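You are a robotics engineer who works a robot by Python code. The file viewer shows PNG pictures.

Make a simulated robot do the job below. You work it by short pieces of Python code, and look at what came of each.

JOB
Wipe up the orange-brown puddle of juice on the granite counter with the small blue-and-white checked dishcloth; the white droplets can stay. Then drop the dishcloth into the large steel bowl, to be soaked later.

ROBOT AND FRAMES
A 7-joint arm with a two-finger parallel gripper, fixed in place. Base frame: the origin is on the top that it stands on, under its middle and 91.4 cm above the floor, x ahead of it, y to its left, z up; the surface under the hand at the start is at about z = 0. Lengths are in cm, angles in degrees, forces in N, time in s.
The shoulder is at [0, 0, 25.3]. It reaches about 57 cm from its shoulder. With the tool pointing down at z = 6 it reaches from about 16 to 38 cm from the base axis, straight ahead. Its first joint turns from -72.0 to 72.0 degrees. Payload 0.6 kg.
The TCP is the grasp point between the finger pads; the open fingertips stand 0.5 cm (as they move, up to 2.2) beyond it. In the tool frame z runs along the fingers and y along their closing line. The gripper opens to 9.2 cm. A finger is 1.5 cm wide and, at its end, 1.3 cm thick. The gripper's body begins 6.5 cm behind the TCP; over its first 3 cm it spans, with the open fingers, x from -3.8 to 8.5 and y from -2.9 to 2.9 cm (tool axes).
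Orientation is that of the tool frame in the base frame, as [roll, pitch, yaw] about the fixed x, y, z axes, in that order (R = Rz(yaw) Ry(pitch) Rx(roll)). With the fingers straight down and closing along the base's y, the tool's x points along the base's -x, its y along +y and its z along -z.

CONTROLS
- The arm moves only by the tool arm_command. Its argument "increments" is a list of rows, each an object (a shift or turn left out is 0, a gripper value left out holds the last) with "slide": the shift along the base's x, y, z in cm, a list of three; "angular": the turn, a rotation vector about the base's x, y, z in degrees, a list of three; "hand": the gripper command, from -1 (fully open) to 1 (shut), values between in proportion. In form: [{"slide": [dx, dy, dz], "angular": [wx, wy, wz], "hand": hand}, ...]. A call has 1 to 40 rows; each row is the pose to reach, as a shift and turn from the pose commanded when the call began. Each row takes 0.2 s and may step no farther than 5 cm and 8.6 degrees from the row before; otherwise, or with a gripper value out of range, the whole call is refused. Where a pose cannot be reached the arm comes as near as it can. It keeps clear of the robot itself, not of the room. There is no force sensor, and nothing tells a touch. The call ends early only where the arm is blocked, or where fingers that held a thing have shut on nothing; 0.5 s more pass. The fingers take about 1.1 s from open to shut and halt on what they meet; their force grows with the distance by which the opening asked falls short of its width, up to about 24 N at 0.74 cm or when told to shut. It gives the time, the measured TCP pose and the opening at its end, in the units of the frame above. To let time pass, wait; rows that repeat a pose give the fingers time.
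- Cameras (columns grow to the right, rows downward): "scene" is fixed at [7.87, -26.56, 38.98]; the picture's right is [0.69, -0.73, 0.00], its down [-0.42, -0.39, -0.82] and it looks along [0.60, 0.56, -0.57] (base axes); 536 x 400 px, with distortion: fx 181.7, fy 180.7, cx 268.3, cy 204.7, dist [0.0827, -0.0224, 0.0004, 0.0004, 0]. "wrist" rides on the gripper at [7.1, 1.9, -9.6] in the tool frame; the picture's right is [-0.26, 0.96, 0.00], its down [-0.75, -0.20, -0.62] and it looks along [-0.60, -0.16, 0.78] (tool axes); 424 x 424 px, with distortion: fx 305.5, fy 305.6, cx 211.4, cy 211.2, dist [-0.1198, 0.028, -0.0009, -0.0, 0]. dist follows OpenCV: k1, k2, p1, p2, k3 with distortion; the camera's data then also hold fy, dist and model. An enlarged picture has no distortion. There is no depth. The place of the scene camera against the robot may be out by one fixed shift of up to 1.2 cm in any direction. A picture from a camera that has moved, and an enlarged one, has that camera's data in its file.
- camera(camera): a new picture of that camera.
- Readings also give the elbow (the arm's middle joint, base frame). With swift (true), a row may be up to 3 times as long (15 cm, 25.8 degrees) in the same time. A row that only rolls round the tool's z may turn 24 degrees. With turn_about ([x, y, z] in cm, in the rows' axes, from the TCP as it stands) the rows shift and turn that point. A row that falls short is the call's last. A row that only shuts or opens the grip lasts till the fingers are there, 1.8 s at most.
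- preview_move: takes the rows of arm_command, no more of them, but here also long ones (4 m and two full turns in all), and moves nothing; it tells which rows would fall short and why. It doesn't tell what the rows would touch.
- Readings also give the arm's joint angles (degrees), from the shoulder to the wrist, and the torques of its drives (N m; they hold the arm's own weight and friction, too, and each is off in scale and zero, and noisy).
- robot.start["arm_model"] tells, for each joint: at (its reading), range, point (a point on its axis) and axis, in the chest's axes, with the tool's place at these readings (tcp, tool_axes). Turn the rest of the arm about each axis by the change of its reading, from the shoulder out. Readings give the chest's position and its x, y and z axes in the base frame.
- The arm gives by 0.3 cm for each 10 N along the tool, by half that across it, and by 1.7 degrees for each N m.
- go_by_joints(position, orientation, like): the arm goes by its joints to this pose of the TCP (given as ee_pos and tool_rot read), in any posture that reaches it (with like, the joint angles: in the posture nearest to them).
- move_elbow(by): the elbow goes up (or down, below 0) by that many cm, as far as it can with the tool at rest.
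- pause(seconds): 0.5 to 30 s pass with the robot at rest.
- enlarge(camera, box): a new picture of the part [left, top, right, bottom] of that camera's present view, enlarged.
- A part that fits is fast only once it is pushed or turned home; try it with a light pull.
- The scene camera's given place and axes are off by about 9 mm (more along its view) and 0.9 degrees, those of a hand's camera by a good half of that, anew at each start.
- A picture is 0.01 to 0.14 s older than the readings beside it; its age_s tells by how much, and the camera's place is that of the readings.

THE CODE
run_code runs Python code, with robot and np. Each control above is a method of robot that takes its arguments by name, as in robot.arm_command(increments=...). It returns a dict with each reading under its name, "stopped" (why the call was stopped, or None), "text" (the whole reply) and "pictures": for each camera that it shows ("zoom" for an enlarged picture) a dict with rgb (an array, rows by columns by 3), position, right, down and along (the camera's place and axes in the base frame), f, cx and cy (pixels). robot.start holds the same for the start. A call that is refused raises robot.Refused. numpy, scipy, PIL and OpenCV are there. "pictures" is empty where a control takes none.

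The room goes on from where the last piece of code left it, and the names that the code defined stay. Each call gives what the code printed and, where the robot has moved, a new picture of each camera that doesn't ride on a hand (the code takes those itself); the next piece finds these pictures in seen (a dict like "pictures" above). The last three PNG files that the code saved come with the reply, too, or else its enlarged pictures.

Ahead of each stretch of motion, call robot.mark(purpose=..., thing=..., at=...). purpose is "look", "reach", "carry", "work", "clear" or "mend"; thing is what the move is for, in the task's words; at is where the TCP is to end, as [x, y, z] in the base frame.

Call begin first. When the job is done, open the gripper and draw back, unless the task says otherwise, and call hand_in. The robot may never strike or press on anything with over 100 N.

Request:
begin()

```text
The code runs in /workdir/runs/start0.
time_s: 0.0
ee_pos: [17.23, 10.87, 31.61]
tool_rot: [180.0, -0.1, 180.0]
finger_gap: 9.19
joint angles: [-31.2, -0.6, 1.3, 80.1, 0.1, 100.5, 32.4]
joint torques: [0.03, -2.1, -0.09, -1.47, 0.01, 0.0, -0.06]
elbow: [1.6, 0.99, 44.14]
chest position: [-0.02, -0.06, 25.36]
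chest axes: [[1.0, -0.0002, 0.0], [0.0002, 1.0, 0.0], [0.0, 0.0, 1.0]]
at 0 s; pictures: scene
```

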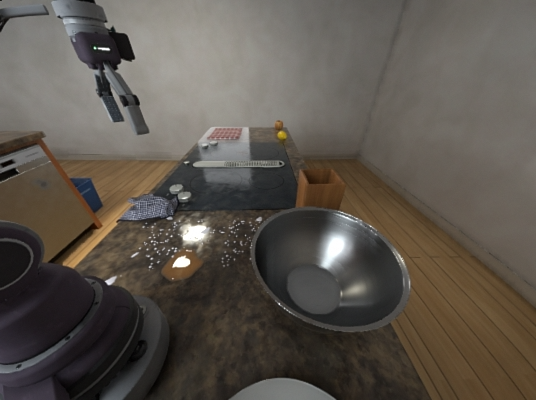

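```python
from PIL import Image
print(robot.start.keys())
print(robot.start['text'])
print(robot.start['arm_model'])
def save(p,name,scale=1):
    im=Image.fromarray(p['rgb'])
    if scale!=1: im=im.resize((int(im.width*scale),int(im.height*scale)),Image.LANCZOS)
    im.save(name)
def info(p): print({k:v for k,v in p.items() if k!='rgb'}, p['rgb'].shape)
s0=robot.camera(camera='scene')['pictures']['scene']; info(s0)
w0=robot.camera(camera='wrist')['pictures']['wrist']; info(w0)
z0=robot.enlarge(camera='scene',box=[100,170,260,300])['pictures']['zoom']; info(z0)
save(w0,'w0.png',2); save(z0,'z0.png'); save(s0,'s0.png',2)
```

```text
dict_keys(['stopped', 'text', 'time_s', 'ee_pos', 'tool_rot', 'finger_gap', 'joint angles', 'joint torques', 'elbow', 'chest position', 'chest axes', 'pictures', 'arm_model'])
time_s: 0.0
ee_pos: [17.23, 10.87, 31.61]
tool_rot: [180.0, -0.1, 180.0]
finger_gap: 9.19
joint angles: [-31.2, -0.6, 1.3, 80.1, 0.1, 100.5, 32.4]
joint torques: [0.03, -2.1, -0.09, -1.47, 0.01, 0.0, -0.06]
elbow: [1.6, 0.99, 44.14]
chest position: [-0.02, -0.06, 25.36]
chest axes: [[1.0, -0.0002, 0.0], [0.0002, 1.0, 0.0], [0.0, 0.0, 1.0]]
{'at': [-31.25, -0.59, 1.27, 80.11, 0.1, 100.47, 32.43], 'range': [[-69.0, 69.0], [-84.0, 118.0], [-147.0, 147.0], [2.0, 147.0], [-84.0, 84.0], [-115.0, 115.0], [-172.0, 172.0]], 'point': [[0.0, 0.0, -10.3], [0.0, 0.0, 0.0], [-0.05, -0.03, 5.7], [1.74, 1.11, 19.02], [13.24, 8.45, 23.84], [17.15, 10.93, 24.7], [17.15, 10.93, 18.9]], 'axis': [[0.0, 0.0, -1.0], [-0.5187, 0.8549, 0.0], [-0.0088, -0.0053, 0.9999], [-0.5376, 0.8432, -0.0002], [0.1534, 0.0975, -0.9833], [-0.5361, 0.8441, 0.0001], [0.0, 0.0001, -1.0]], 'slides': [False, False, False, False, False, False, False], 'tcp': [17.15, 10.93, 6.3], 'tool_axes': [[-1.0, 0.0001, 0.0], [0.0001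, 1.0, 0.0001], [0.0, 0.0001, -1.0]]}
{'position': array([  7.87, -26.56,  38.98]), 'right': array([ 0.6867, -0.7269,  0.    ]), 'down': array([-0.4164, -0.3934, -0.8197]), 'along': array([ 0.5959,  0.5629, -0.5728]), 'f': 181.7, 'cx': 268.3, 'cy': 204.7, 'fy': 180.7, 'dist': array([ 0.0827, -0.0224,  0.0004,  0.0004,  0.    ]), 'model': 'radial', 'age_s': 0.05} (400, 536, 3)
{'position': array([ 9.99, 12.85, 41.35]), 'right': array([2.613e-01, 9.653e-01, 5.000e-04]), 'down': array([ 0.7534, -0.2043,  0.625 ]), 'along': array([ 0.6035, -0.1629, -0.7806]), 'f': 305.5, 'cx': 211.4, 'cy': 211.2, 'fy': 305.6, 'dist': array([-0.1198,  0.028 , -0.0009, -0.    ,  0.    ]), 'model': 'radial', 'age_s': 0.021} (424, 424, 3)
{'position': array([  7.87, -26.56,  38.98]), 'right': array([ 0.6867, -0.7269,  0.    ]), 'down': array([-0.4164, -0.3934, -0.8197]), 'along': array([ 0.5959,  0.5629, -0.5728]), 'f': 558.9, 'cx': 526.7, 'cy': 106.9, 'age_s': 0.05} (396, 536, 3)
at 0 s; pictures: w0.png, z0.png, s0.png
```

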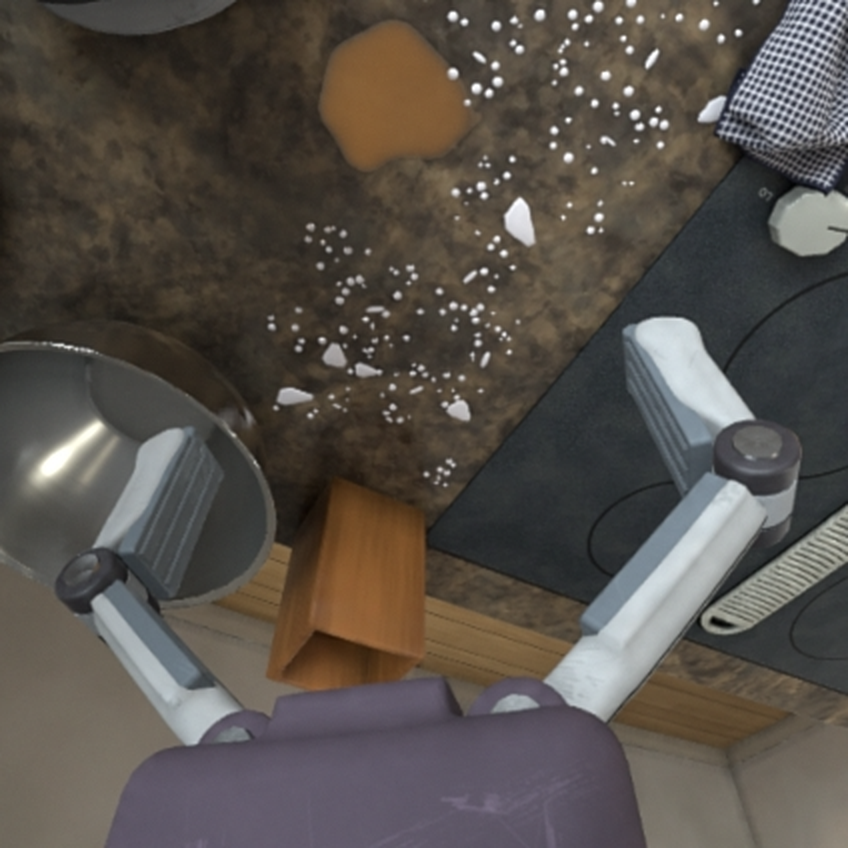

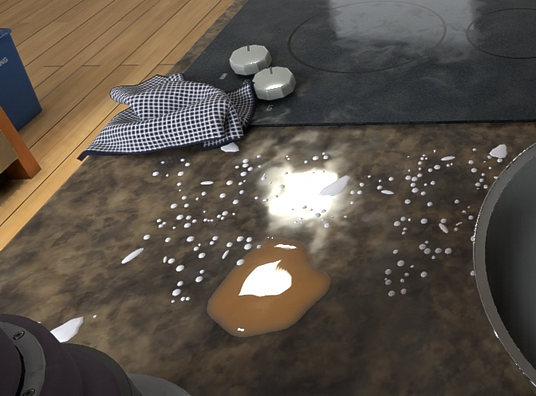

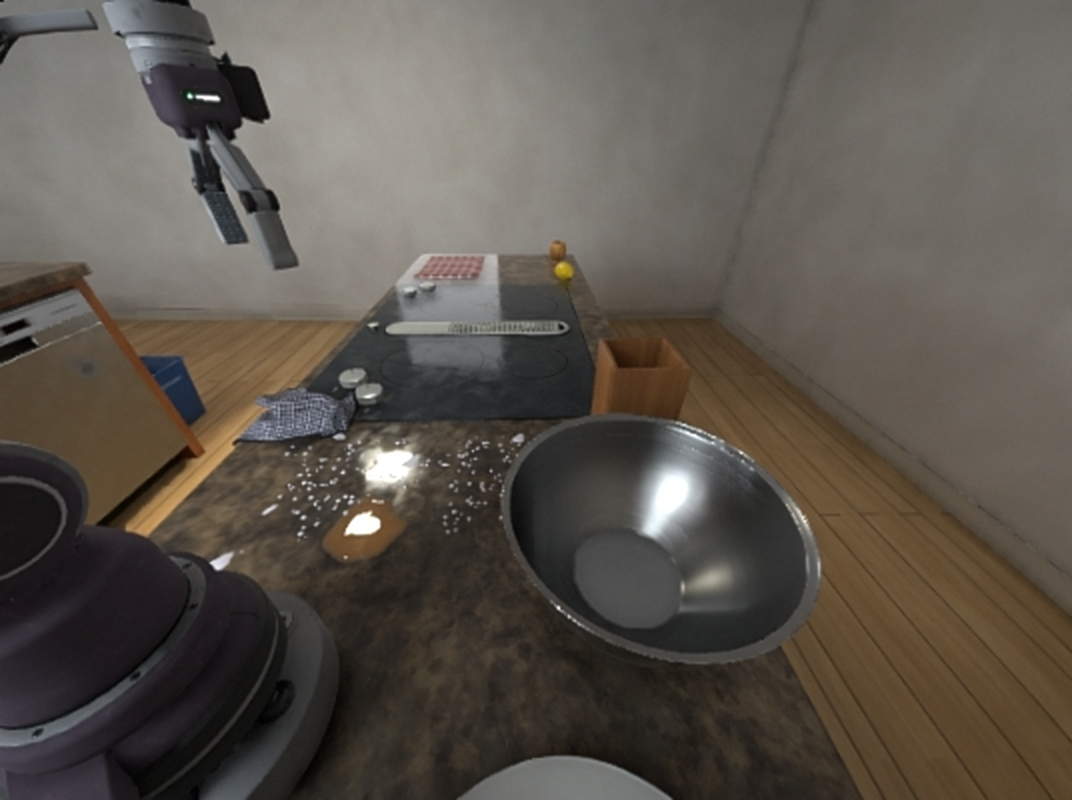

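```python
import cv2
def ray(p,u,v):
    fy=p.get('fy',p['f'])
    K=np.array([[p['f'],0,p['cx']],[0,fy,p['cy']],[0,0,1.]])
    d=np.array(p.get('dist',np.zeros(5)),float)
    xy=cv2.undistortPointsIter(np.array([[[u,v]]],float),K,d,None,None,(cv2.TERM_CRITERIA_COUNT|cv2.TERM_CRITERIA_EPS,100,1e-9))[0,0]
    r=xy[0]*np.array(p['right'])+xy[1]*np.array(p['down'])+np.array(p['along'])
    return np.array(p['position'],float), r/np.linalg.norm(r)
def onz(p,u,v,z=0):
    o,r=ray(p,u,v); return o+r*(z-o[2])/r[2]
def proj(p,X):
    X=np.atleast_2d(np.array(X,float))-p['position']
    c=np.stack([X@p['right'],X@p['down'],X@p['along']],1)
    fy=p.get('fy',p['f'])
    K=np.array([[p['f'],0,p['cx']],[0,fy,p['cy']],[0,0,1.]])
    return cv2.projectPoints(c,np.zeros(3),np.zeros(3),K,np.array(p.get('dist',np.zeros(5)),float))[0][:,0]
def tri(*obs):
    A=np.zeros((3,3));b=np.zeros(3);rs=[]
    for p,u,v in obs:
        o,r=ray(p,u,v);M=np.eye(3)-np.outer(r,r);A+=M;b+=M@o;rs.append((o,M))
    X=np.linalg.solve(A,b)
    return X,[np.linalg.norm(M@(X-o)) for o,M in rs]
np.set_printoptions(precision=2,suppress=True)
def topview(p,x0,x1,y0,y1,z=0,res=16):
    xs=np.arange(x1,x0,-1/res);ys=np.arange(y1,y0,-1/res)
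    X,Y=np.meshgrid(xs,ys,indexing='ij')
    uv=proj(p,np.stack([X.ravel(),Y.ravel(),np.full(X.size,z)],1)).reshape(*X.shape,2).astype(np.float32)
    im=cv2.remap(p['rgb'],uv[...,0],uv[...,1],cv2.INTER_CUBIC)
    for x in range(int(np.ceil(x0/5))*5,int(x1)+1,5):
        r=int((x1-x)*res);cv2.line(im,(0,r),(im.shape[1],r),(0,255,0),1);cv2.putText(im,f'x{x}',(2,r-2),0,0.45,(255,255,0),1)
    for y in range(int(np.ceil(y0/5))*5,int(y1)+1,5):
        c=int((y1-y)*res);cv2.line(im,(c,0),(c,im.shape[0]),(0,255,0),1);cv2.putText(im,f'y{y}',(c+2,12),0,0.45,(255,255,0),1)
    return im
print('puddle',onz(w0,395/2,95/2),onz(z0,268,288))
print('knob',tri((w0,810/2,220/2),(z0,274,78)))
print('drop',tri((w0,712/2,110/2),(z0,230,148)))
print('drop',tri((w0,519/2,220/2),(z0,335,186)))
print('drop',tri((w0,459/2,410/2),(z0,498,151)))
print('drop',tri((w0,652/2,58/2),(z0,207,183)))
z1=robot.enlarge(camera='scene',box=[110,170,200,237])['pictures']['zoom']; save(z1,'z1.png',2)
a=topview(w0,0,45,-5,45);b=topview(z0,0,45,-5,45)
Image.fromarray(np.hstack([a,b])).save('top.png')
z2=robot.enlarge(camera='wrist',box=[300,0,424,140])['pictures']['zoom']; save(z2,'z2.png',2)
```

```text
puddle [16.37  9.36  0.  ] [14.52  9.33  0.  ]
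knob (array([28.54, 33.5 ,  4.24]), [np.float64(0.49258744667902415), np.float64(0.49258744667902676)])
drop (array([20.68, 28.12,  1.58]), [np.float64(0.9042255745882418), np.float64(0.9042255745882442)])
drop (array([25.19, 15.31,  1.09]), [np.float64(0.6783231030231969), np.float64(0.6783231030232081)])
drop (array([40.13,  7.74,  0.86]), [np.float64(0.5388989567829386), np.float64(0.5388989567829429)])
drop (array([16.93, 24.78,  1.17]), [np.float64(0.954620390772608), np.float64(0.9546203907726122)])
at 0 s; pictures: z1.png, top.png, z2.png
```

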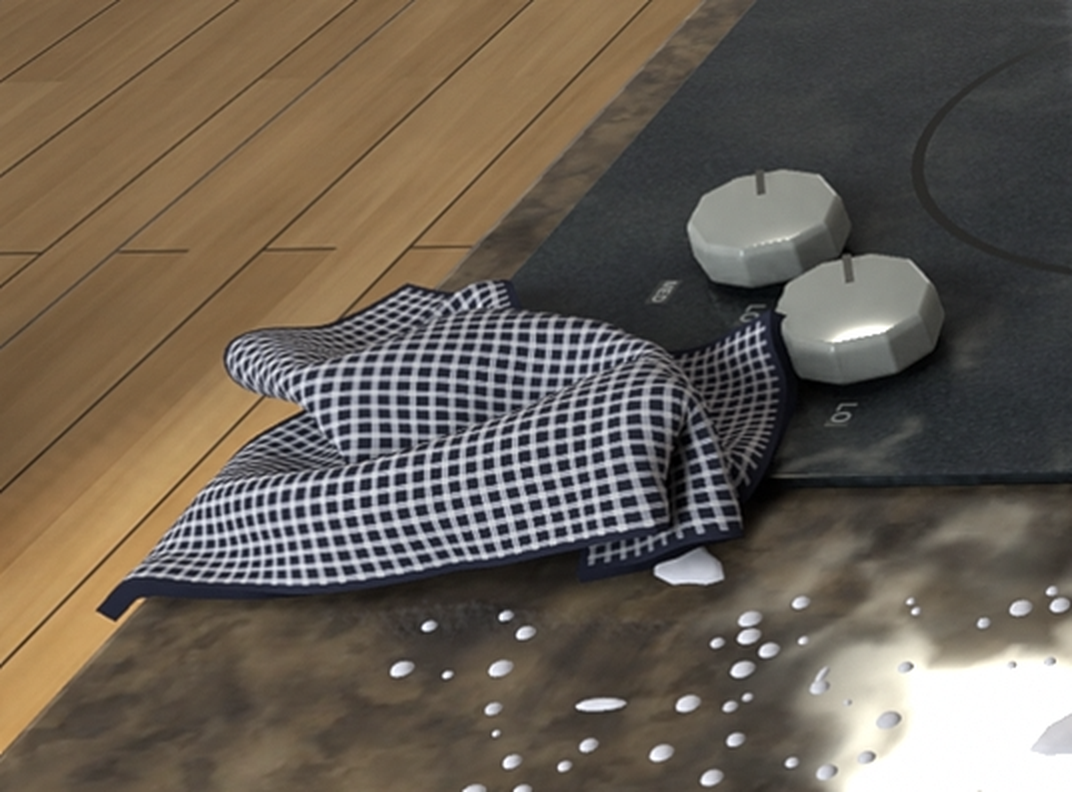

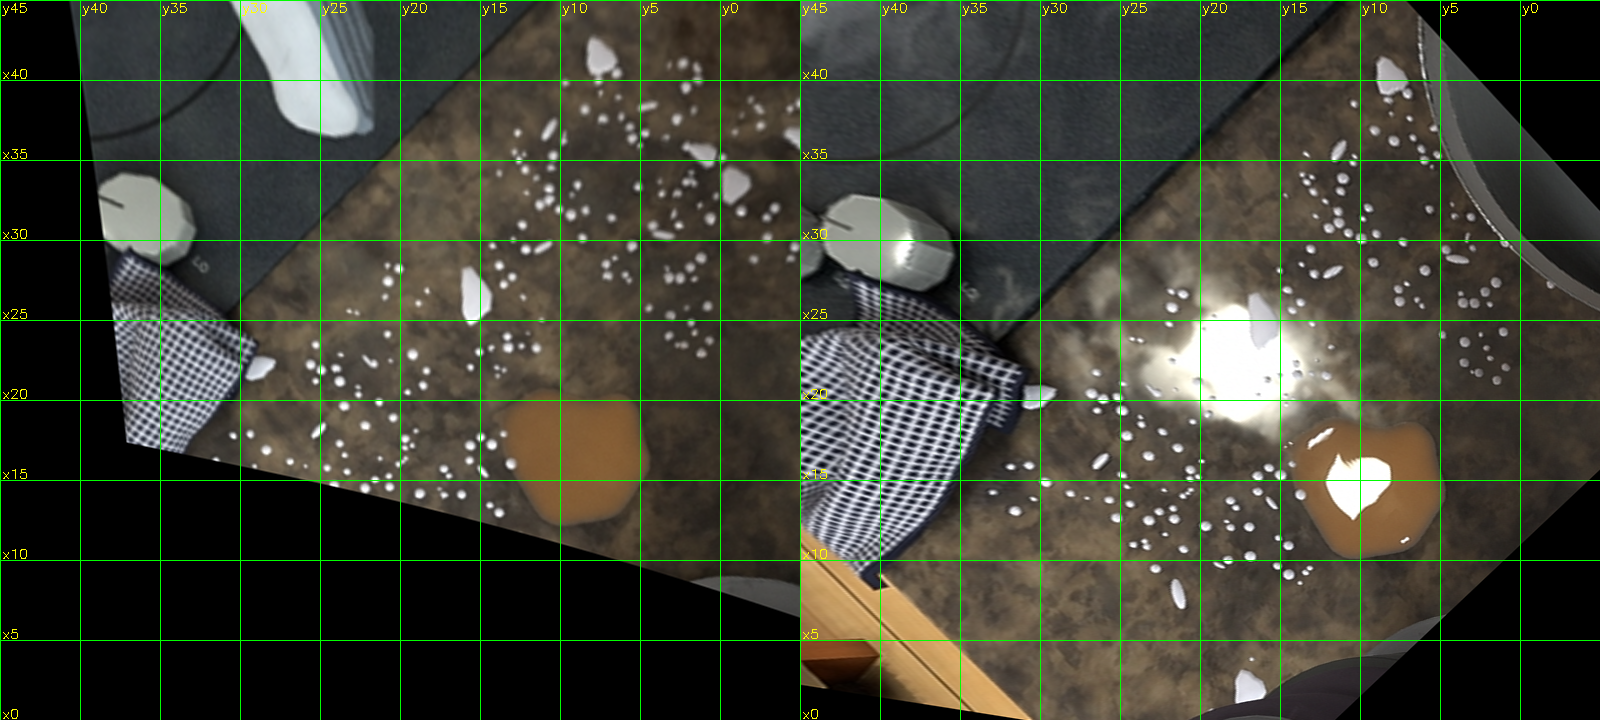

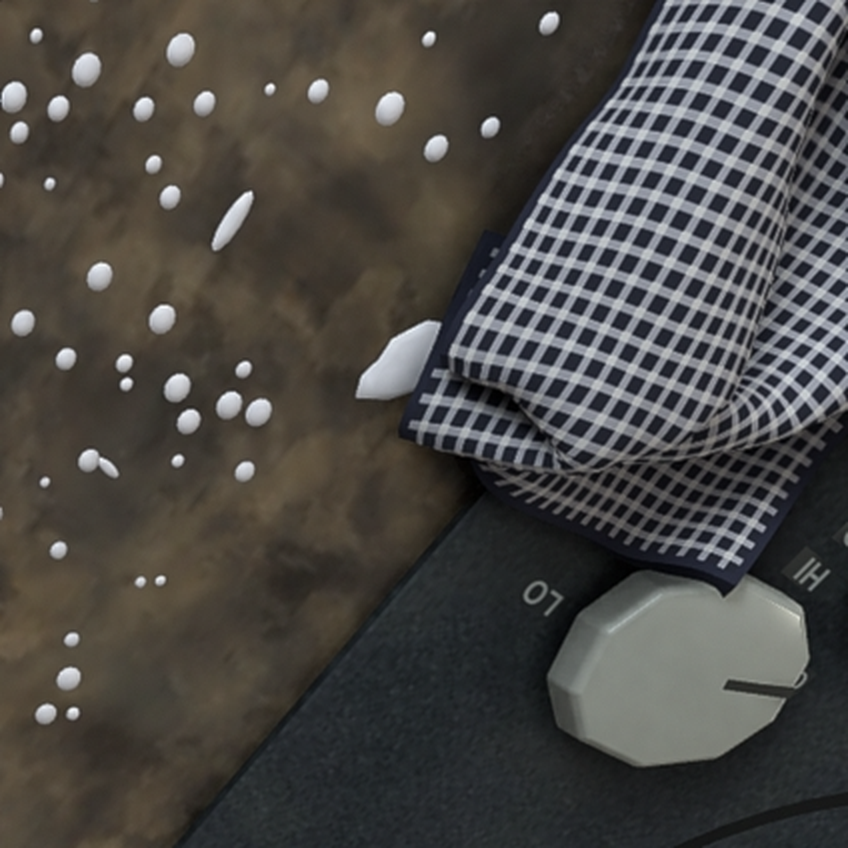

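```python
from scipy.spatial.transform import Rotation as Rot, Slerp
from scipy.optimize import least_squares
am=robot.start['arm_model']; chest=np.array(robot.start['chest position'])
def fk(q,all=False):
    R=np.eye(3);t=np.zeros(3);pts=[]
    for i in range(7):
        a=np.array(am['axis'][i]);a=a/np.linalg.norm(a);p=np.array(am['point'][i])
        pts.append(R@p+t+chest)
        Ri=Rot.from_rotvec(a*np.radians(q[i]-am['at'][i])).as_matrix()
        t=t+R@(p-Ri@p);R=R@Ri
    P=R@np.array(am['tcp'])+t+chest; RR=R@np.array(am['tool_axes']).T
    return (P,RR,np.array(pts)) if all else (P,RR)
rng=np.array(am['range'])
def ik(P,R,q0):
    def f(q):
        p,r=fk(q); return np.r_[p-P,Rot.from_matrix(r@R.T).as_rotvec()*30,(q-q0)*0.0005]
    s=least_squares(f,np.clip(q0,rng[:,0]+.01,rng[:,1]-.01),bounds=(rng[:,0],rng[:,1]))
    return s.x,np.linalg.norm(s.fun[:6])
R0=np.diag([-1.,1,-1])
def ori(yaw,lean=0,leandir=0):
    # fingers lean toward the horizontal direction leandir (deg)
    d=np.array([np.cos(np.radians(leandir)),np.sin(np.radians(leandir)),0])
    ax=np.cross([0,0,-1],d)
    return Rot.from_rotvec(ax*np.radians(lean)).as_matrix()@Rot.from_euler('z',yaw,degrees=True).as_matrix()@R0
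q0=np.array(robot.start['joint angles'])
for P in [(18,35,1),(17,37,1),(17,38,1),(17,37,10),(16,34,20)]:
    for lean in (0,5,10,15,20):
        q,e=ik(np.array(P),ori(60,lean,65),q0);print(P,lean,q,round(e,2))
for r in (13,14,15,16,18,20):
    for lean in (0,-5,-10):
        P=np.array([r*np.cos(.53),r*np.sin(.53),1.5]);q,e=ik(P,ori(30,lean,30),q0);print(r,lean,q,round(e,2))
zb=robot.enlarge(camera='scene',box=[230,180,430,345])['pictures']['zoom']; save(zb,'zb.png',2);info(zb)
zg=robot.enlarge(camera='scene',box=[30,0,200,150])['pictures']['zoom']; save(zg,'zg.png',2);info(zg)
zr=robot.enlarge(camera='scene',box=[0,200,260,400])['pictures']['zoom']; save(zr,'zr.png',2);info(zr)
```

```text
(18, 35, 1) 0 [-62.8   91.91  -0.02  13.58  -0.05  73.15   2.85] 1.37
(18, 35, 1) 5 [-62.66  92.08   0.09  13.96  -0.31  68.93   2.95] 0.02
(18, 35, 1) 10 [-63.31  76.98  -3.74  45.61  -5.94  47.26   7.51] 0.0
(18, 35, 1) 15 [-63.35  71.24  -2.71  59.07  -3.81  34.63   5.39] 0.0
(18, 35, 1) 20 [-62.82  67.56  -1.29  68.97  -2.22  23.46   3.78] 0.0
(17, 37, 1) 0 [-65.34  91.72  -0.02  13.57  -0.05  72.22   5.38] 2.52
(17, 37, 1) 5 [-65.35  92.1   -0.05  13.58  -0.05  68.17   5.4 ] 1.18
(17, 37, 1) 10 [-65.31  87.47  -2.37  23.89  -4.4   58.55   9.37] 0.0
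(17, 37, 1) 15 [-66.26  76.76  -3.49  47.25  -4.19  40.91   9.07] 0.0
(17, 37, 1) 20 [-66.24  71.75  -2.2   59.7   -2.02  28.53   7.2 ] 0.0
(17, 38, 1) 0 [-65.91  91.6   -0.01  13.57  -0.04  71.58   5.95] 3.29
(17, 38, 1) 5 [-65.96  91.99  -0.1   13.58  -0.05  67.53   6.01] 1.95
(17, 38, 1) 10 [-66.01  92.51  -0.2   13.59  -0.05  63.29   6.08] 0.63
(17, 38, 1) 15 [-66.6   82.05  -3.79  36.14  -4.88  46.69  10.56] 0.0
(17, 38, 1) 20 [-67.06  75.17  -3.    52.29  -2.71  32.51   8.66] 0.0
(17, 37, 10) 0 [-65.34  78.89  -0.01  13.58  -0.05  85.29   5.38] 2.24
(17, 37, 10) 5 [-65.35  78.88  -0.04  13.58  -0.05  81.66   5.4 ] 0.87
(17, 37, 10) 10 [-65.29  69.26  -2.66  33.07  -6.73  67.54  11.01] 0.0
(17, 37, 10) 15 [-66.26  60.09  -3.48  52.19  -5.01  52.63   9.31] 0.0
(17, 37, 10) 20 [-66.17  54.54  -1.95  64.53  -1.95  40.91   6.86] 0.0
(16, 34, 20) 0 [-64.81  63.91   0.01  13.58  -0.05 101.2    4.86] 1.36
(16, 34, 20) 5 [-64.76  63.25   0.06  13.92  -0.29  97.8    5.08] 0.03
(16, 34, 20) 10 [-64.47  46.9   -2.43  45.56  -9.76  77.38  12.68] 0.0
(16, 34, 20) 15 [-65.72  39.32  -3.43  60.04  -6.29  65.55   9.43] 0.0
(16, 34, 20) 20 [-65.3   33.6   -1.2   71.12  -1.52  55.26   5.81] 0.0
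13 0 [-30.42  38.8    0.16 147.     0.1   -5.     0.57] 0.85
13 -5 [-30.2   38.04   0.35 145.26   0.17   1.7    0.49] 0.0
13 -10 [-30.64  39.42  -0.26 140.06  -0.24  10.51   0.45] 0.0
14 0 [-30.25  37.71   0.36 147.     0.22  -4.67   0.56] 0.05
14 -5 [-30.49  38.37  -0.02 142.15  -0.05   4.47   0.48] 0.0
14 -10 [-30.91  39.97  -0.6  136.86  -0.47  13.16   0.48] 0.0
15 0 [-30.36  37.88   0.22 144.11   0.13  -2.     0.54] 0.0
15 -5 [-30.77  38.87  -0.37 138.99  -0.27   7.14   0.5 ] 0.0
15 -10 [-31.17  40.66  -0.95 133.6   -0.71  15.74   0.53] 0.0
16 0 [-30.65  38.29  -0.15 140.98  -0.09   0.72   0.53] 0.0
16 -5 [-31.04  39.51  -0.72 135.76  -0.5    9.73   0.53] 0.0
16 -10 [-31.43  41.48  -1.3  130.27  -0.97  18.26   0.61] 0.0
18 0 [-31.19  39.56  -0.85 134.53  -0.55   5.91   0.59] 0.0
18 -5 [-31.54  41.18  -1.41 129.09  -1.    14.74   0.66] 0.0
18 -10 [-31.91  43.45  -2.   123.37  -1.56  23.19   0.83] 0.0
20 0 [-31.68  41.34  -1.54 127.8   -1.04  10.87   0.73] 0.0
20 -5 [-32.02  43.29  -2.1  122.11  -1.57  19.61   0.89] 0.0
20 -10 [-32.35  45.84  -2.72 116.11  -2.27  28.06   1.17] 0.0
{'position': array([  7.87, -26.56,  38.98]), 'right': array([ 0.69, -0.73,  0.  ]), 'down': array([-0.42, -0.39, -0.82]), 'along': array([ 0.6 ,  0.56, -0.57]), 'f': 449.1, 'cx': 124.6, 'cy': 60.9, 'age_s': 0.05} (396, 536, 3)
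{'position': array([  7.87, -26.56,  38.98]), 'right': array([ 0.69, -0.73,  0.  ]), 'down': array([-0.42, -0.39, -0.82]), 'along': array([ 0.6 ,  0.56, -0.57]), 'f': 501.6, 'cx': 667.3, 'cy': 537.2, 'age_s': 0.05} (396, 536, 3)
{'position': array([  7.87, -26.56,  38.98]), 'right': array([ 0.69, -0.73,  0.  ]), 'down': array([-0.42, -0.39, -0.82]), 'along': array([ 0.6 ,  0.56, -0.57]), 'f': 372.3, 'cx': 540.2, 'cy': 9.6, 'age_s': 0.05} (396, 536, 3)
at 0 s; pictures: zb.png, zg.png, zr.png
```

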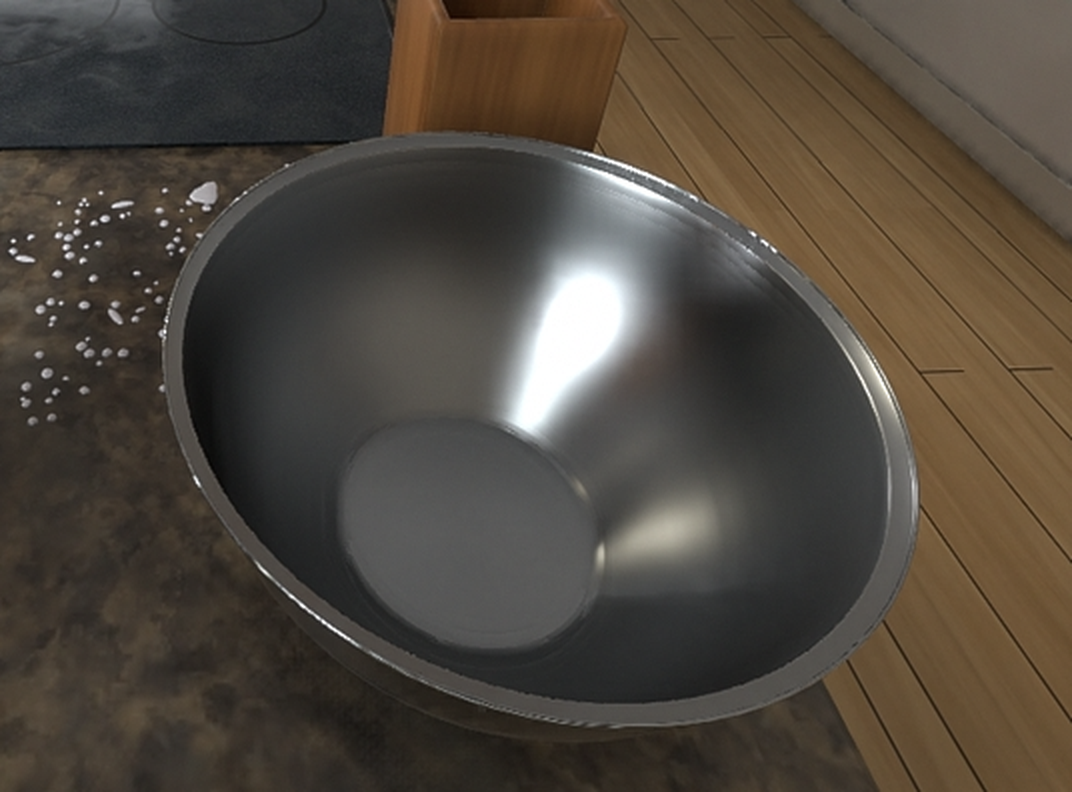

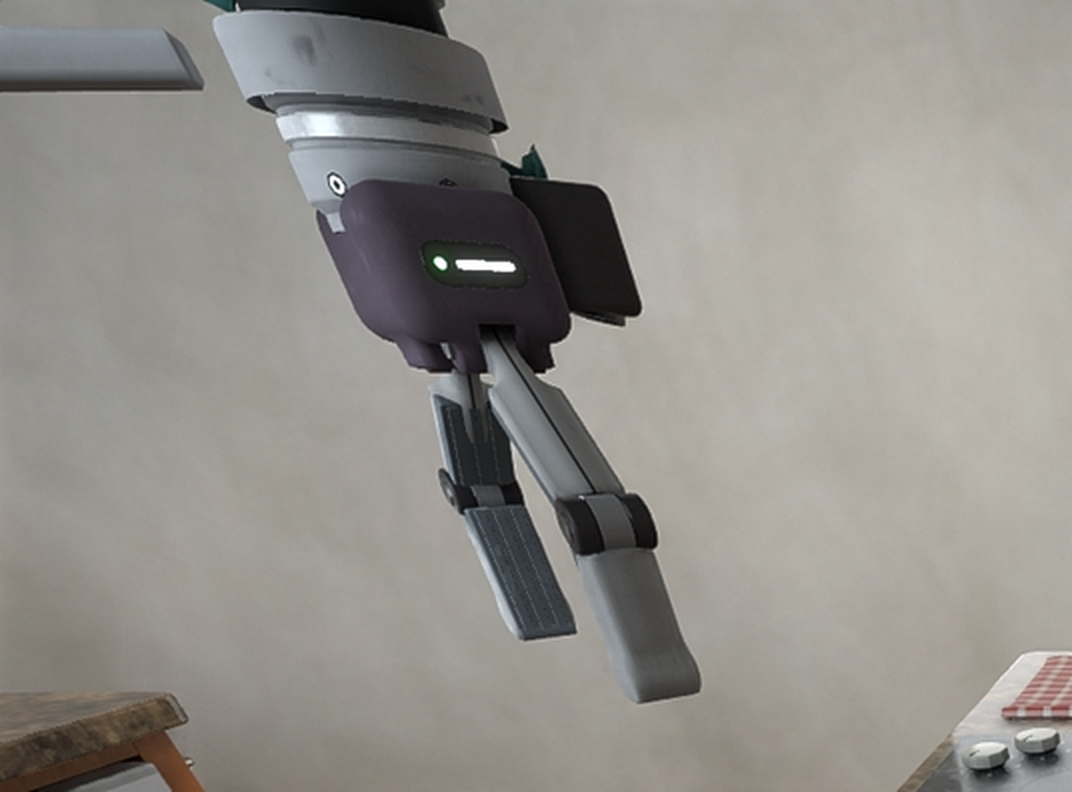

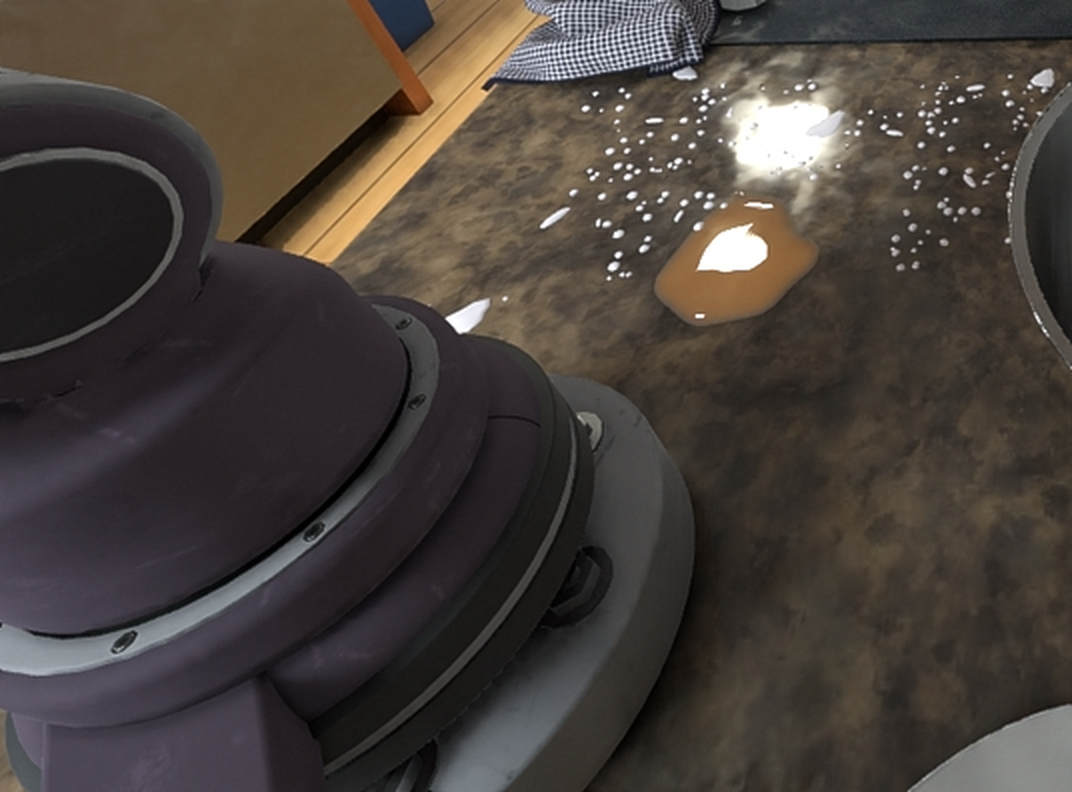

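```python
from scipy import ndimage as ni
from scipy.spatial import cKDTree
def blobs(p,amin=3,amax=400,thr=135):
    im=p['rgb'].astype(int)
    m=(im.min(2)>thr)&(im[...,2]>=im[...,0]-6)
    l,n=ni.label(m);out=[]
    for i,s in enumerate(ni.find_objects(l)):
        a=(l[s]==i+1).sum()
        if amin<=a<=amax:
            c=ni.center_of_mass(l[s]==i+1);out.append((c[1]+s[1].start,c[0]+s[0].start,a))
    return np.array(out)
zw=robot.enlarge(camera='wrist',box=[120,0,370,250])['pictures']['zoom']
bs=blobs(z0,5,70,120);bw=blobs(zw,5,130,120)
Ps=np.array([onz(z0,u,v,.1)[:2] for u,v,a in bs]);Pw=np.array([onz(zw,u,v,.1)[:2] for u,v,a in bw])
ks=(Ps[:,1]+Ps[:,0]*.7<44)&(Ps[:,1]<33);kw=(Pw[:,1]+Pw[:,0]*.7<44)&(Pw[:,1]<32)
bs,Ps,bw,Pw=bs[ks],Ps[ks],bw[kw],Pw[kw]
src=np.array([onz(z0,*a)[:2] for a in [(230,148),(335,186),(498,151),(207,183),(268,288)]])
dst=np.array([onz(w0,a[0]/2,a[1]/2)[:2] for a in [(712,110),(519,220),(459,410),(652,58),(395,95)]])
A=np.linalg.lstsq(np.c_[src,np.ones(5)],dst,rcond=None)[0]
for th in (.5,.35,.25,.2):
    d,j=cKDTree(Pw).query(np.c_[Ps,np.ones(len(Ps))]@A);k=d<th
    A=np.linalg.lstsq(np.c_[Ps[k],np.ones(k.sum())],Pw[j[k]],rcond=None)[0]
print(k.sum(),len(Ps),d[k].mean())
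M_s=bs[k,:2];M_w=bw[j[k],:2]
def corr(p,e):
    # e: shift (cm) and turn (deg) in camera axes
    C=np.stack([p['right'],p['down'],p['along']],1)
    C2=C@Rot.from_rotvec(np.radians(e[3:])).as_matrix()
    q=dict(p);q['position']=p['position']+C@e[:3];q['right'],q['down'],q['along']=C2.T;return q
P0=np.array(robot.start['ee_pos']);Rs=Rot.from_euler('xyz',robot.start['tool_rot'],degrees=True).as_matrix()
tips=np.array([[.75,4.6,.5],[-.75,4.6,.5]])
print(proj(zg,tips@Rs.T+P0)*2, proj(zg,np.array([[.75,-5.7,.5],[-.75,-5.7,.5]])@Rs.T+P0)*2)
print(proj(w0,tips@Rs.T+P0)*2, proj(w0,(tips*[1,-1,1])@Rs.T+P0)*2)
def res0(x):
    es,ew=x[:6],x[6:12]
    S=corr(z0,es);W=corr(zw,ew)
    X=np.array([onz(W,u,v,.1) for u,v in M_w])
    r=[((proj(S,X)-M_s)/0.8).ravel()]
    r.append((proj(corr(zg,es),tips@Rs.T+P0).mean(0)-np.array([549,636])/2)/2.)
    r.append(es/np.array([.7,.7,.9,.55,.55,.55]));r.append(ew/np.array([.3,.3,.4,.3,.3,.3]))
    return np.concatenate(r)
sol=least_squares(res0,np.zeros(12));es,ew=sol.x[:6],sol.x[6:];print(es,ew,sol.cost)
Z1=corr(z1,es);Z2=corr(z2,ew)
for a,b in [((695,395),(575,472)),((780,313),(730,594)),((742,535),(400,435)),((580,580),(486,231)),((668,525),(447,370)),((849,282),(724,685))]:
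    print(tri((Z1,a[0]/2,a[1]/2),(Z2,b[0]/2,b[1]/2)))
print('left corner',onz(Z1,105/2,612/2,0),'far',onz(Z1,510/2,283/2,1.5),onz(Z1,410/2,287/2,2),onz(Z1,228/2,355/2,2))
print('puddle',onz(corr(w0,ew),395/2,95/2))
ZB=corr(zb,es);W0=corr(w0,ew)
rim_s=np.array([(163,350),(200,240),(290,165),(450,132),(620,165),(770,245),(880,370),(918,500),(880,625),(760,705),(620,726),(450,690),(300,607),(200,485)])/2
rim_w=np.array([(10,343),(100,352),(200,405),(262,475),(275,530),(245,583),(180,605),(30,578)])/2
def fb(x):
    return [np.linalg.norm(onz(ZB,u,v,x[2])[:2]-x[:2])-x[3] for u,v in rim_s]+[np.linalg.norm(onz(W0,u,v,x[2])[:2]-x[:2])-x[3] for u,v in rim_w]
sb=least_squares(fb,[35,-12,10,14]);print('bowl',sb.x,sb.fun,onz(ZB,470/2,535/2,.4))
```

```text
95 112 0.03790475052345378
[[592.21 662.54]
 [641.88 655.06]] [[708.83 723.53]
 [764.96 712.6 ]]
[[643.1  315.48]
 [646.47 377.83]] [[206.68 414.63]
 [237.18 464.21]]
[ 0.49 -0.31  1.82 -0.26  0.38 -0.04] [-0.15 -0.18 -0.29  0.13  0.01  0.07] 19.209710530087033
(array([23.95, 31.32,  3.56]), [np.float64(0.0040222101772718795), np.float64(0.0040222101772713565)])
(array([28.16, 35.72,  2.42]), [np.float64(0.04679922685743757), np.float64(0.046799226857437926)])
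(array([23.2 , 28.8 ,  0.38]), [np.float64(0.006801335972145256), np.float64(0.006801335972141726)])
(array([19.44, 30.62,  0.01]), [np.float64(0.026567281987206242), np.float64(0.026567281987208268)])
(array([21.73, 29.41,  1.28]), [np.float64(0.03818882717741517), np.float64(0.03818882717741424)])
(array([30.48, 35.94,  2.41]), [np.float64(0.05653959689106415), np.float64(0.056539596891057246)])
left corner [10.13 38.49  0.  ] far [23.49 45.23  1.5 ] [21.06 46.28  2.  ] [15.94 46.09  2.  ]
puddle [15.95  9.35  0.  ]
bowl [ 32.73 -17.46  12.43  12.92] [-0.02 -0.02  0.05  0.1  -0.02  0.13  0.08  0.05  0.05 -0.05 -0.05 -0.09
 -0.   -0.08  0.06  0.19 -0.04 -0.05 -0.01 -0.   -0.27 -0.02] [ 32.23 -18.05   0.4 ]
at 0 s; pictures: 010_zoom.png
```

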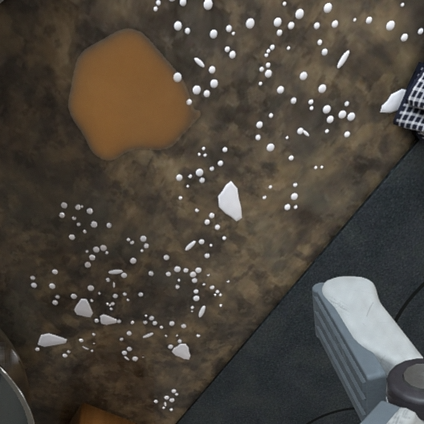

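```python
cur={'P':np.array([17.17,10.9,31.61]),'R':R0.copy(),'h':-1.}
def rows_from(poses):
    rows=[]
    for P,R,h in poses:
        rows.append({'slide':[float(v) for v in (np.array(P)-cur['P'])],'angular':[float(v) for v in np.degrees(Rot.from_matrix(R@cur['R'].T).as_rotvec())],'hand':float(h)})
    return rows
def ease(n):
    t=np.arange(1,n+1)/n; return t*t*(3-2*t)
def line(P,R=None,h=None,n=10,start=None):
    P0_,R0_,h0=start or (cur['P'],cur['R'],cur['h'])
    R=R0_ if R is None else R;h=h0 if h is None else h
    sl=Slerp([0,1],Rot.from_matrix([R0_,R]))
    return [(P0_+(np.array(P,float)-P0_)*s,sl(s).as_matrix(),h0+(h-h0)*s) for s in ease(n)]
def run(poses):
    r=robot.arm_command(increments=rows_from(poses));print(r['text'])
    if r['stopped'] is None: cur['P'],cur['R'],cur['h']=np.array(poses[-1][0],float),poses[-1][1],poses[-1][2]
    else: print('STOPPED',r['stopped'])
    print('cmd',cur['P'])
    return r
def prev(poses):
    r=robot.preview_move(increments=rows_from(poses));print(r['text']);return r
Rg=ori(-40,12,61)
Pg=np.array([20,36,2.2]);Ppre=Pg-Rg[:,2]*11
print(Ppre,ik(Ppre,Rg,np.array([-61,60,0,50,0,50,100.])),ik(Pg,Rg,np.array([-61,60,0,50,0,50,100.])))
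path=line(Ppre,Rg,-1,12)
r=prev(path+[(Pg,Rg,-1)])
```

```text
[18.89 34.   12.96] (array([-60.89,  52.55,   0.25,  56.79,   0.38,  58.65, 100.67]), np.float64(1.4572396009814195e-05)) (array([-60.95,  81.87,   0.18,  31.97,   0.29,  54.15, 100.7 ]), np.float64(0.0001682343591932499))
every row is in reach
at 0 s; pictures: scene
```

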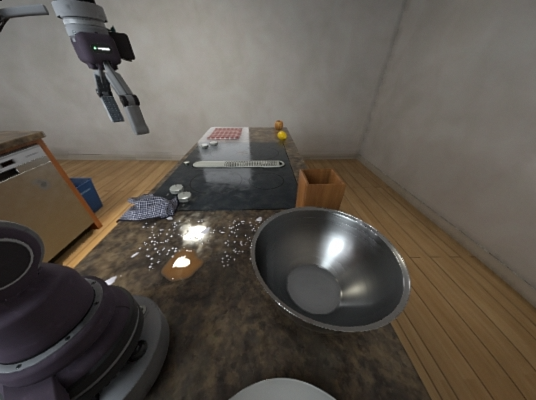

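```python
robot.mark(purpose='reach',thing='blue-and-white checked dishcloth',at=[float(v) for v in Ppre])
r=run(path);r1=r
w1=robot.camera(camera='wrist')['pictures']['wrist'];save(w1,'w1.png',2);info(w1)
z3=robot.enlarge(camera='scene',box=[80,120,220,240])['pictures']['zoom']; save(z3,'z3.png',2)
zw1=robot.enlarge(camera='wrist',box=[60,0,424,260])['pictures']['zoom']
Image.fromarray(topview(corr(w1,ew),8,38,20,52,z=2,res=28)).save('top.png')
```

```text
time_s: 2.9
ee_pos: [19.0, 34.07, 12.93]
tool_rot: [168.4, -2.0, 140.4]
finger_gap: 9.19
joint angles: [-56.7, 56.3, 21.1, 50.5, 36.7, 57.3, 72.6]
joint torques: [-0.14, -4.5, 0.78, -1.57, -0.14, -0.24, 0.0]
elbow: [8.52, 14.4, 33.9]
joints allow a turn about the tool's z of: [130.0, -330.0]
chest position: [-0.02, -0.06, 25.36]
chest axes: [[1.0, 0.0, 0.0], [0.0, 1.0, 0.0], [0.0, 0.0, 1.0]]
cmd [18.89 34.   12.96]
{'position': array([13.86, 38.24, 22.96]), 'right': array([0.81, 0.56, 0.19]), 'down': array([ 0.39, -0.74,  0.54]), 'along': array([ 0.44, -0.37, -0.82]), 'f': 305.5, 'cx': 211.4, 'cy': 211.2, 'fy': 305.6, 'dist': array([-0.12,  0.03, -0.  , -0.  ,  0.  ]), 'model': 'radial', 'age_s': 0.042} (424, 424, 3)
at 3 s; pictures: scene, w1.png, z3.png, top.png
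```

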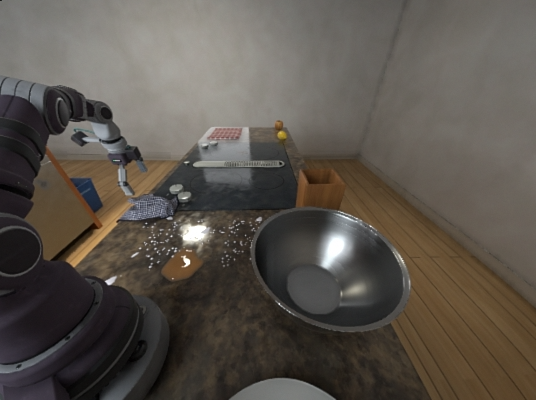

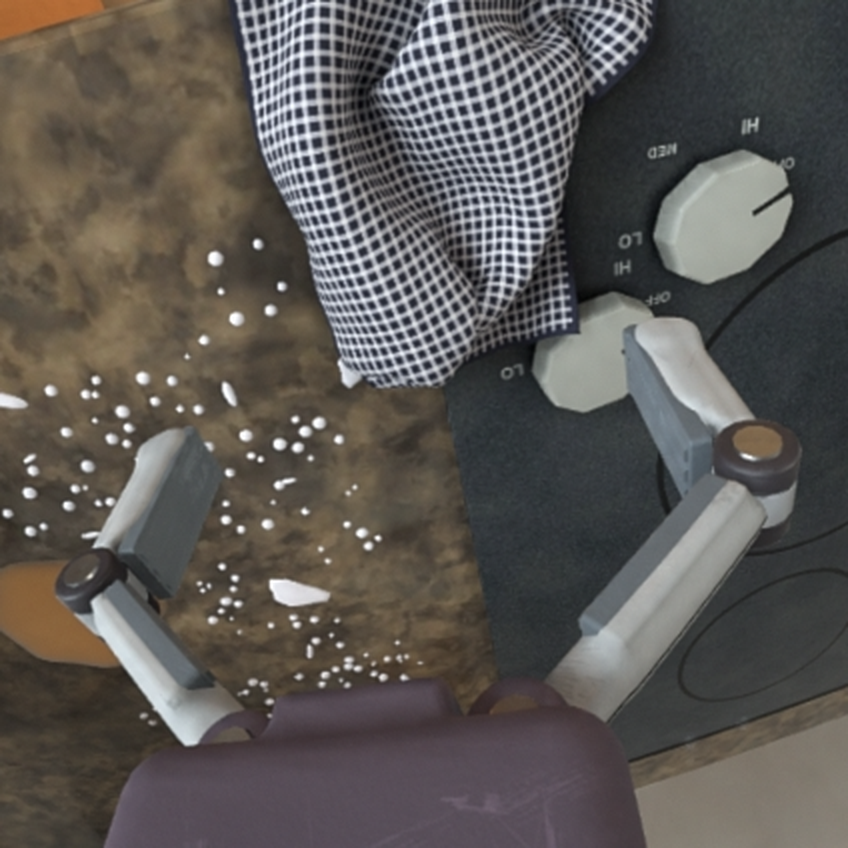

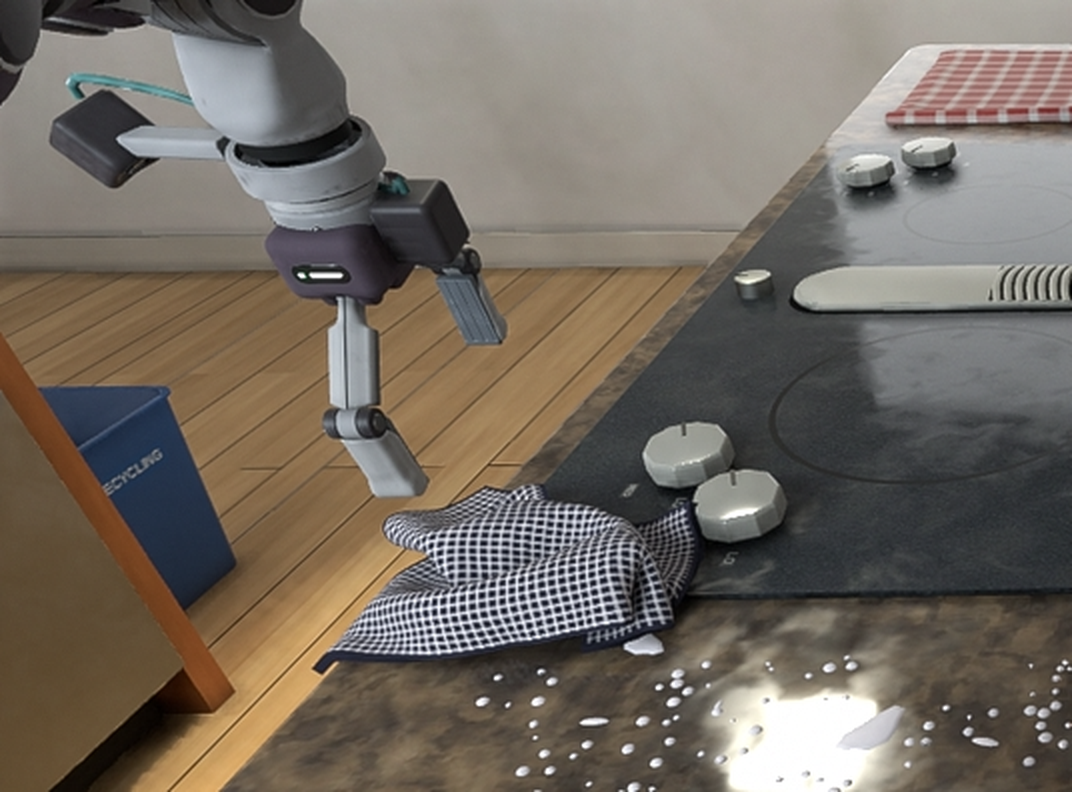

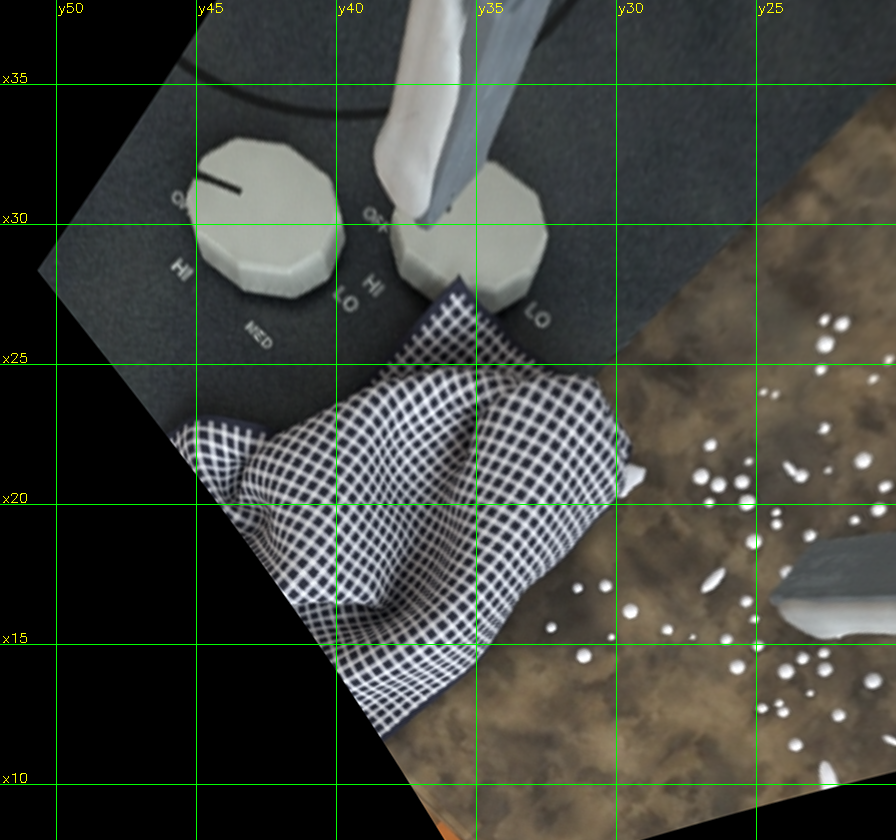

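```python
zw1b=robot.enlarge(camera='wrist',box=[0,100,250,350])['pictures']['zoom']
b1=blobs(zw1b,8,260,130)
X0=np.array([onz(corr(zw,ew),u,v,.1) for u,v in M_w])
X1=np.array([onz(corr(zw1b,ew),u,v,.1) for u,v,a in b1])
off=np.zeros(3)
for th in (.7,.4,.3):
    d,j=cKDTree(X1).query(X0+off);k=d<th;off=(X1[j[k]]-X0[k]).mean(0)
print(k.sum(),off);K1=k.copy();M_1=b1[j[k],:2]
def res1(x):
    es,ew,zc=x[:6],x[6:12],x[12]
    S=corr(z0,es);W=corr(zw,ew)
    X=np.array([onz(W,u,v,zc) for u,v in M_w])
    r=[((proj(S,X)-M_s)/1.).ravel(),((proj(corr(zw1b,ew+x[13:19]),X[K1])-M_1)/1.).ravel()]
    r.append((proj(corr(zg,es),tips@Rs.T+P0).mean(0)-np.array([549,636])/2)/2.)
    r.append(es/np.array([.7,.7,.9,.55,.55,.55]));r.append(ew/np.array([.3,.3,.4,.3,.3,.3]));r.append([(zc-.1)/.15]);r.append(x[13:19]/np.array([.08,.08,.08,.15,.15,.15]))
    return np.concatenate(r)
sol=least_squares(res1,np.r_[es,ew,.1,np.zeros(6)]);es,ew=sol.x[:6],sol.x[6:12];e1=ew+sol.x[13:19];print(sol.x,sol.cost)
views=[corr(zw1,e1),corr(z1,es),corr(z2,ew)]
def warp(p,X,Y,z):
    uv=proj(p,np.stack([X.ravel(),Y.ravel(),np.full(X.size,z)],1)).reshape(*X.shape,2).astype(np.float32)
    return cv2.remap(cv2.cvtColor(p['rgb'],cv2.COLOR_RGB2GRAY).astype(np.float32),uv[...,0],uv[...,1],cv2.INTER_LINEAR)
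# silhouette rays of the far fold, drawn in the wrist picture by height
im=cv2.resize(zw1['rgb'],None,fx=2.5,fy=2.5,interpolation=cv2.INTER_CUBIC)
for (u,v) in [(500,309),(600,322),(660,348),(340,458),(305,400),(480,425),(580,385),(510,283),(780,313),(695,395)]:
    for z in range(0,6):
        a=proj(views[0],onz(views[1],u/2,v/2,z))[0]*2.5
        if np.all(np.abs(a)<3000):
            cv2.circle(im,tuple(int(t) for t in a),4,(255,0,0),-1);cv2.putText(im,str(z),(int(a[0]),int(a[1])-5),0,.6,(255,255,0),2)
Image.fromarray(im).save('epi.png')
Image.fromarray(topview(corr(w1,e1),8,38,20,52,z=2,res=28)).save('top.png')
```

```text
59 [-0.15  0.38 -0.  ]
[ 0.69 -0.23  1.55 -0.27  0.34  0.02 -0.03 -0.02 -0.43  0.32 -0.21 -0.02
 -0.06  0.01  0.04 -0.07 -0.03  0.02 -0.07] 19.728061437965042
at 3 s; pictures: epi.png, top.png
```

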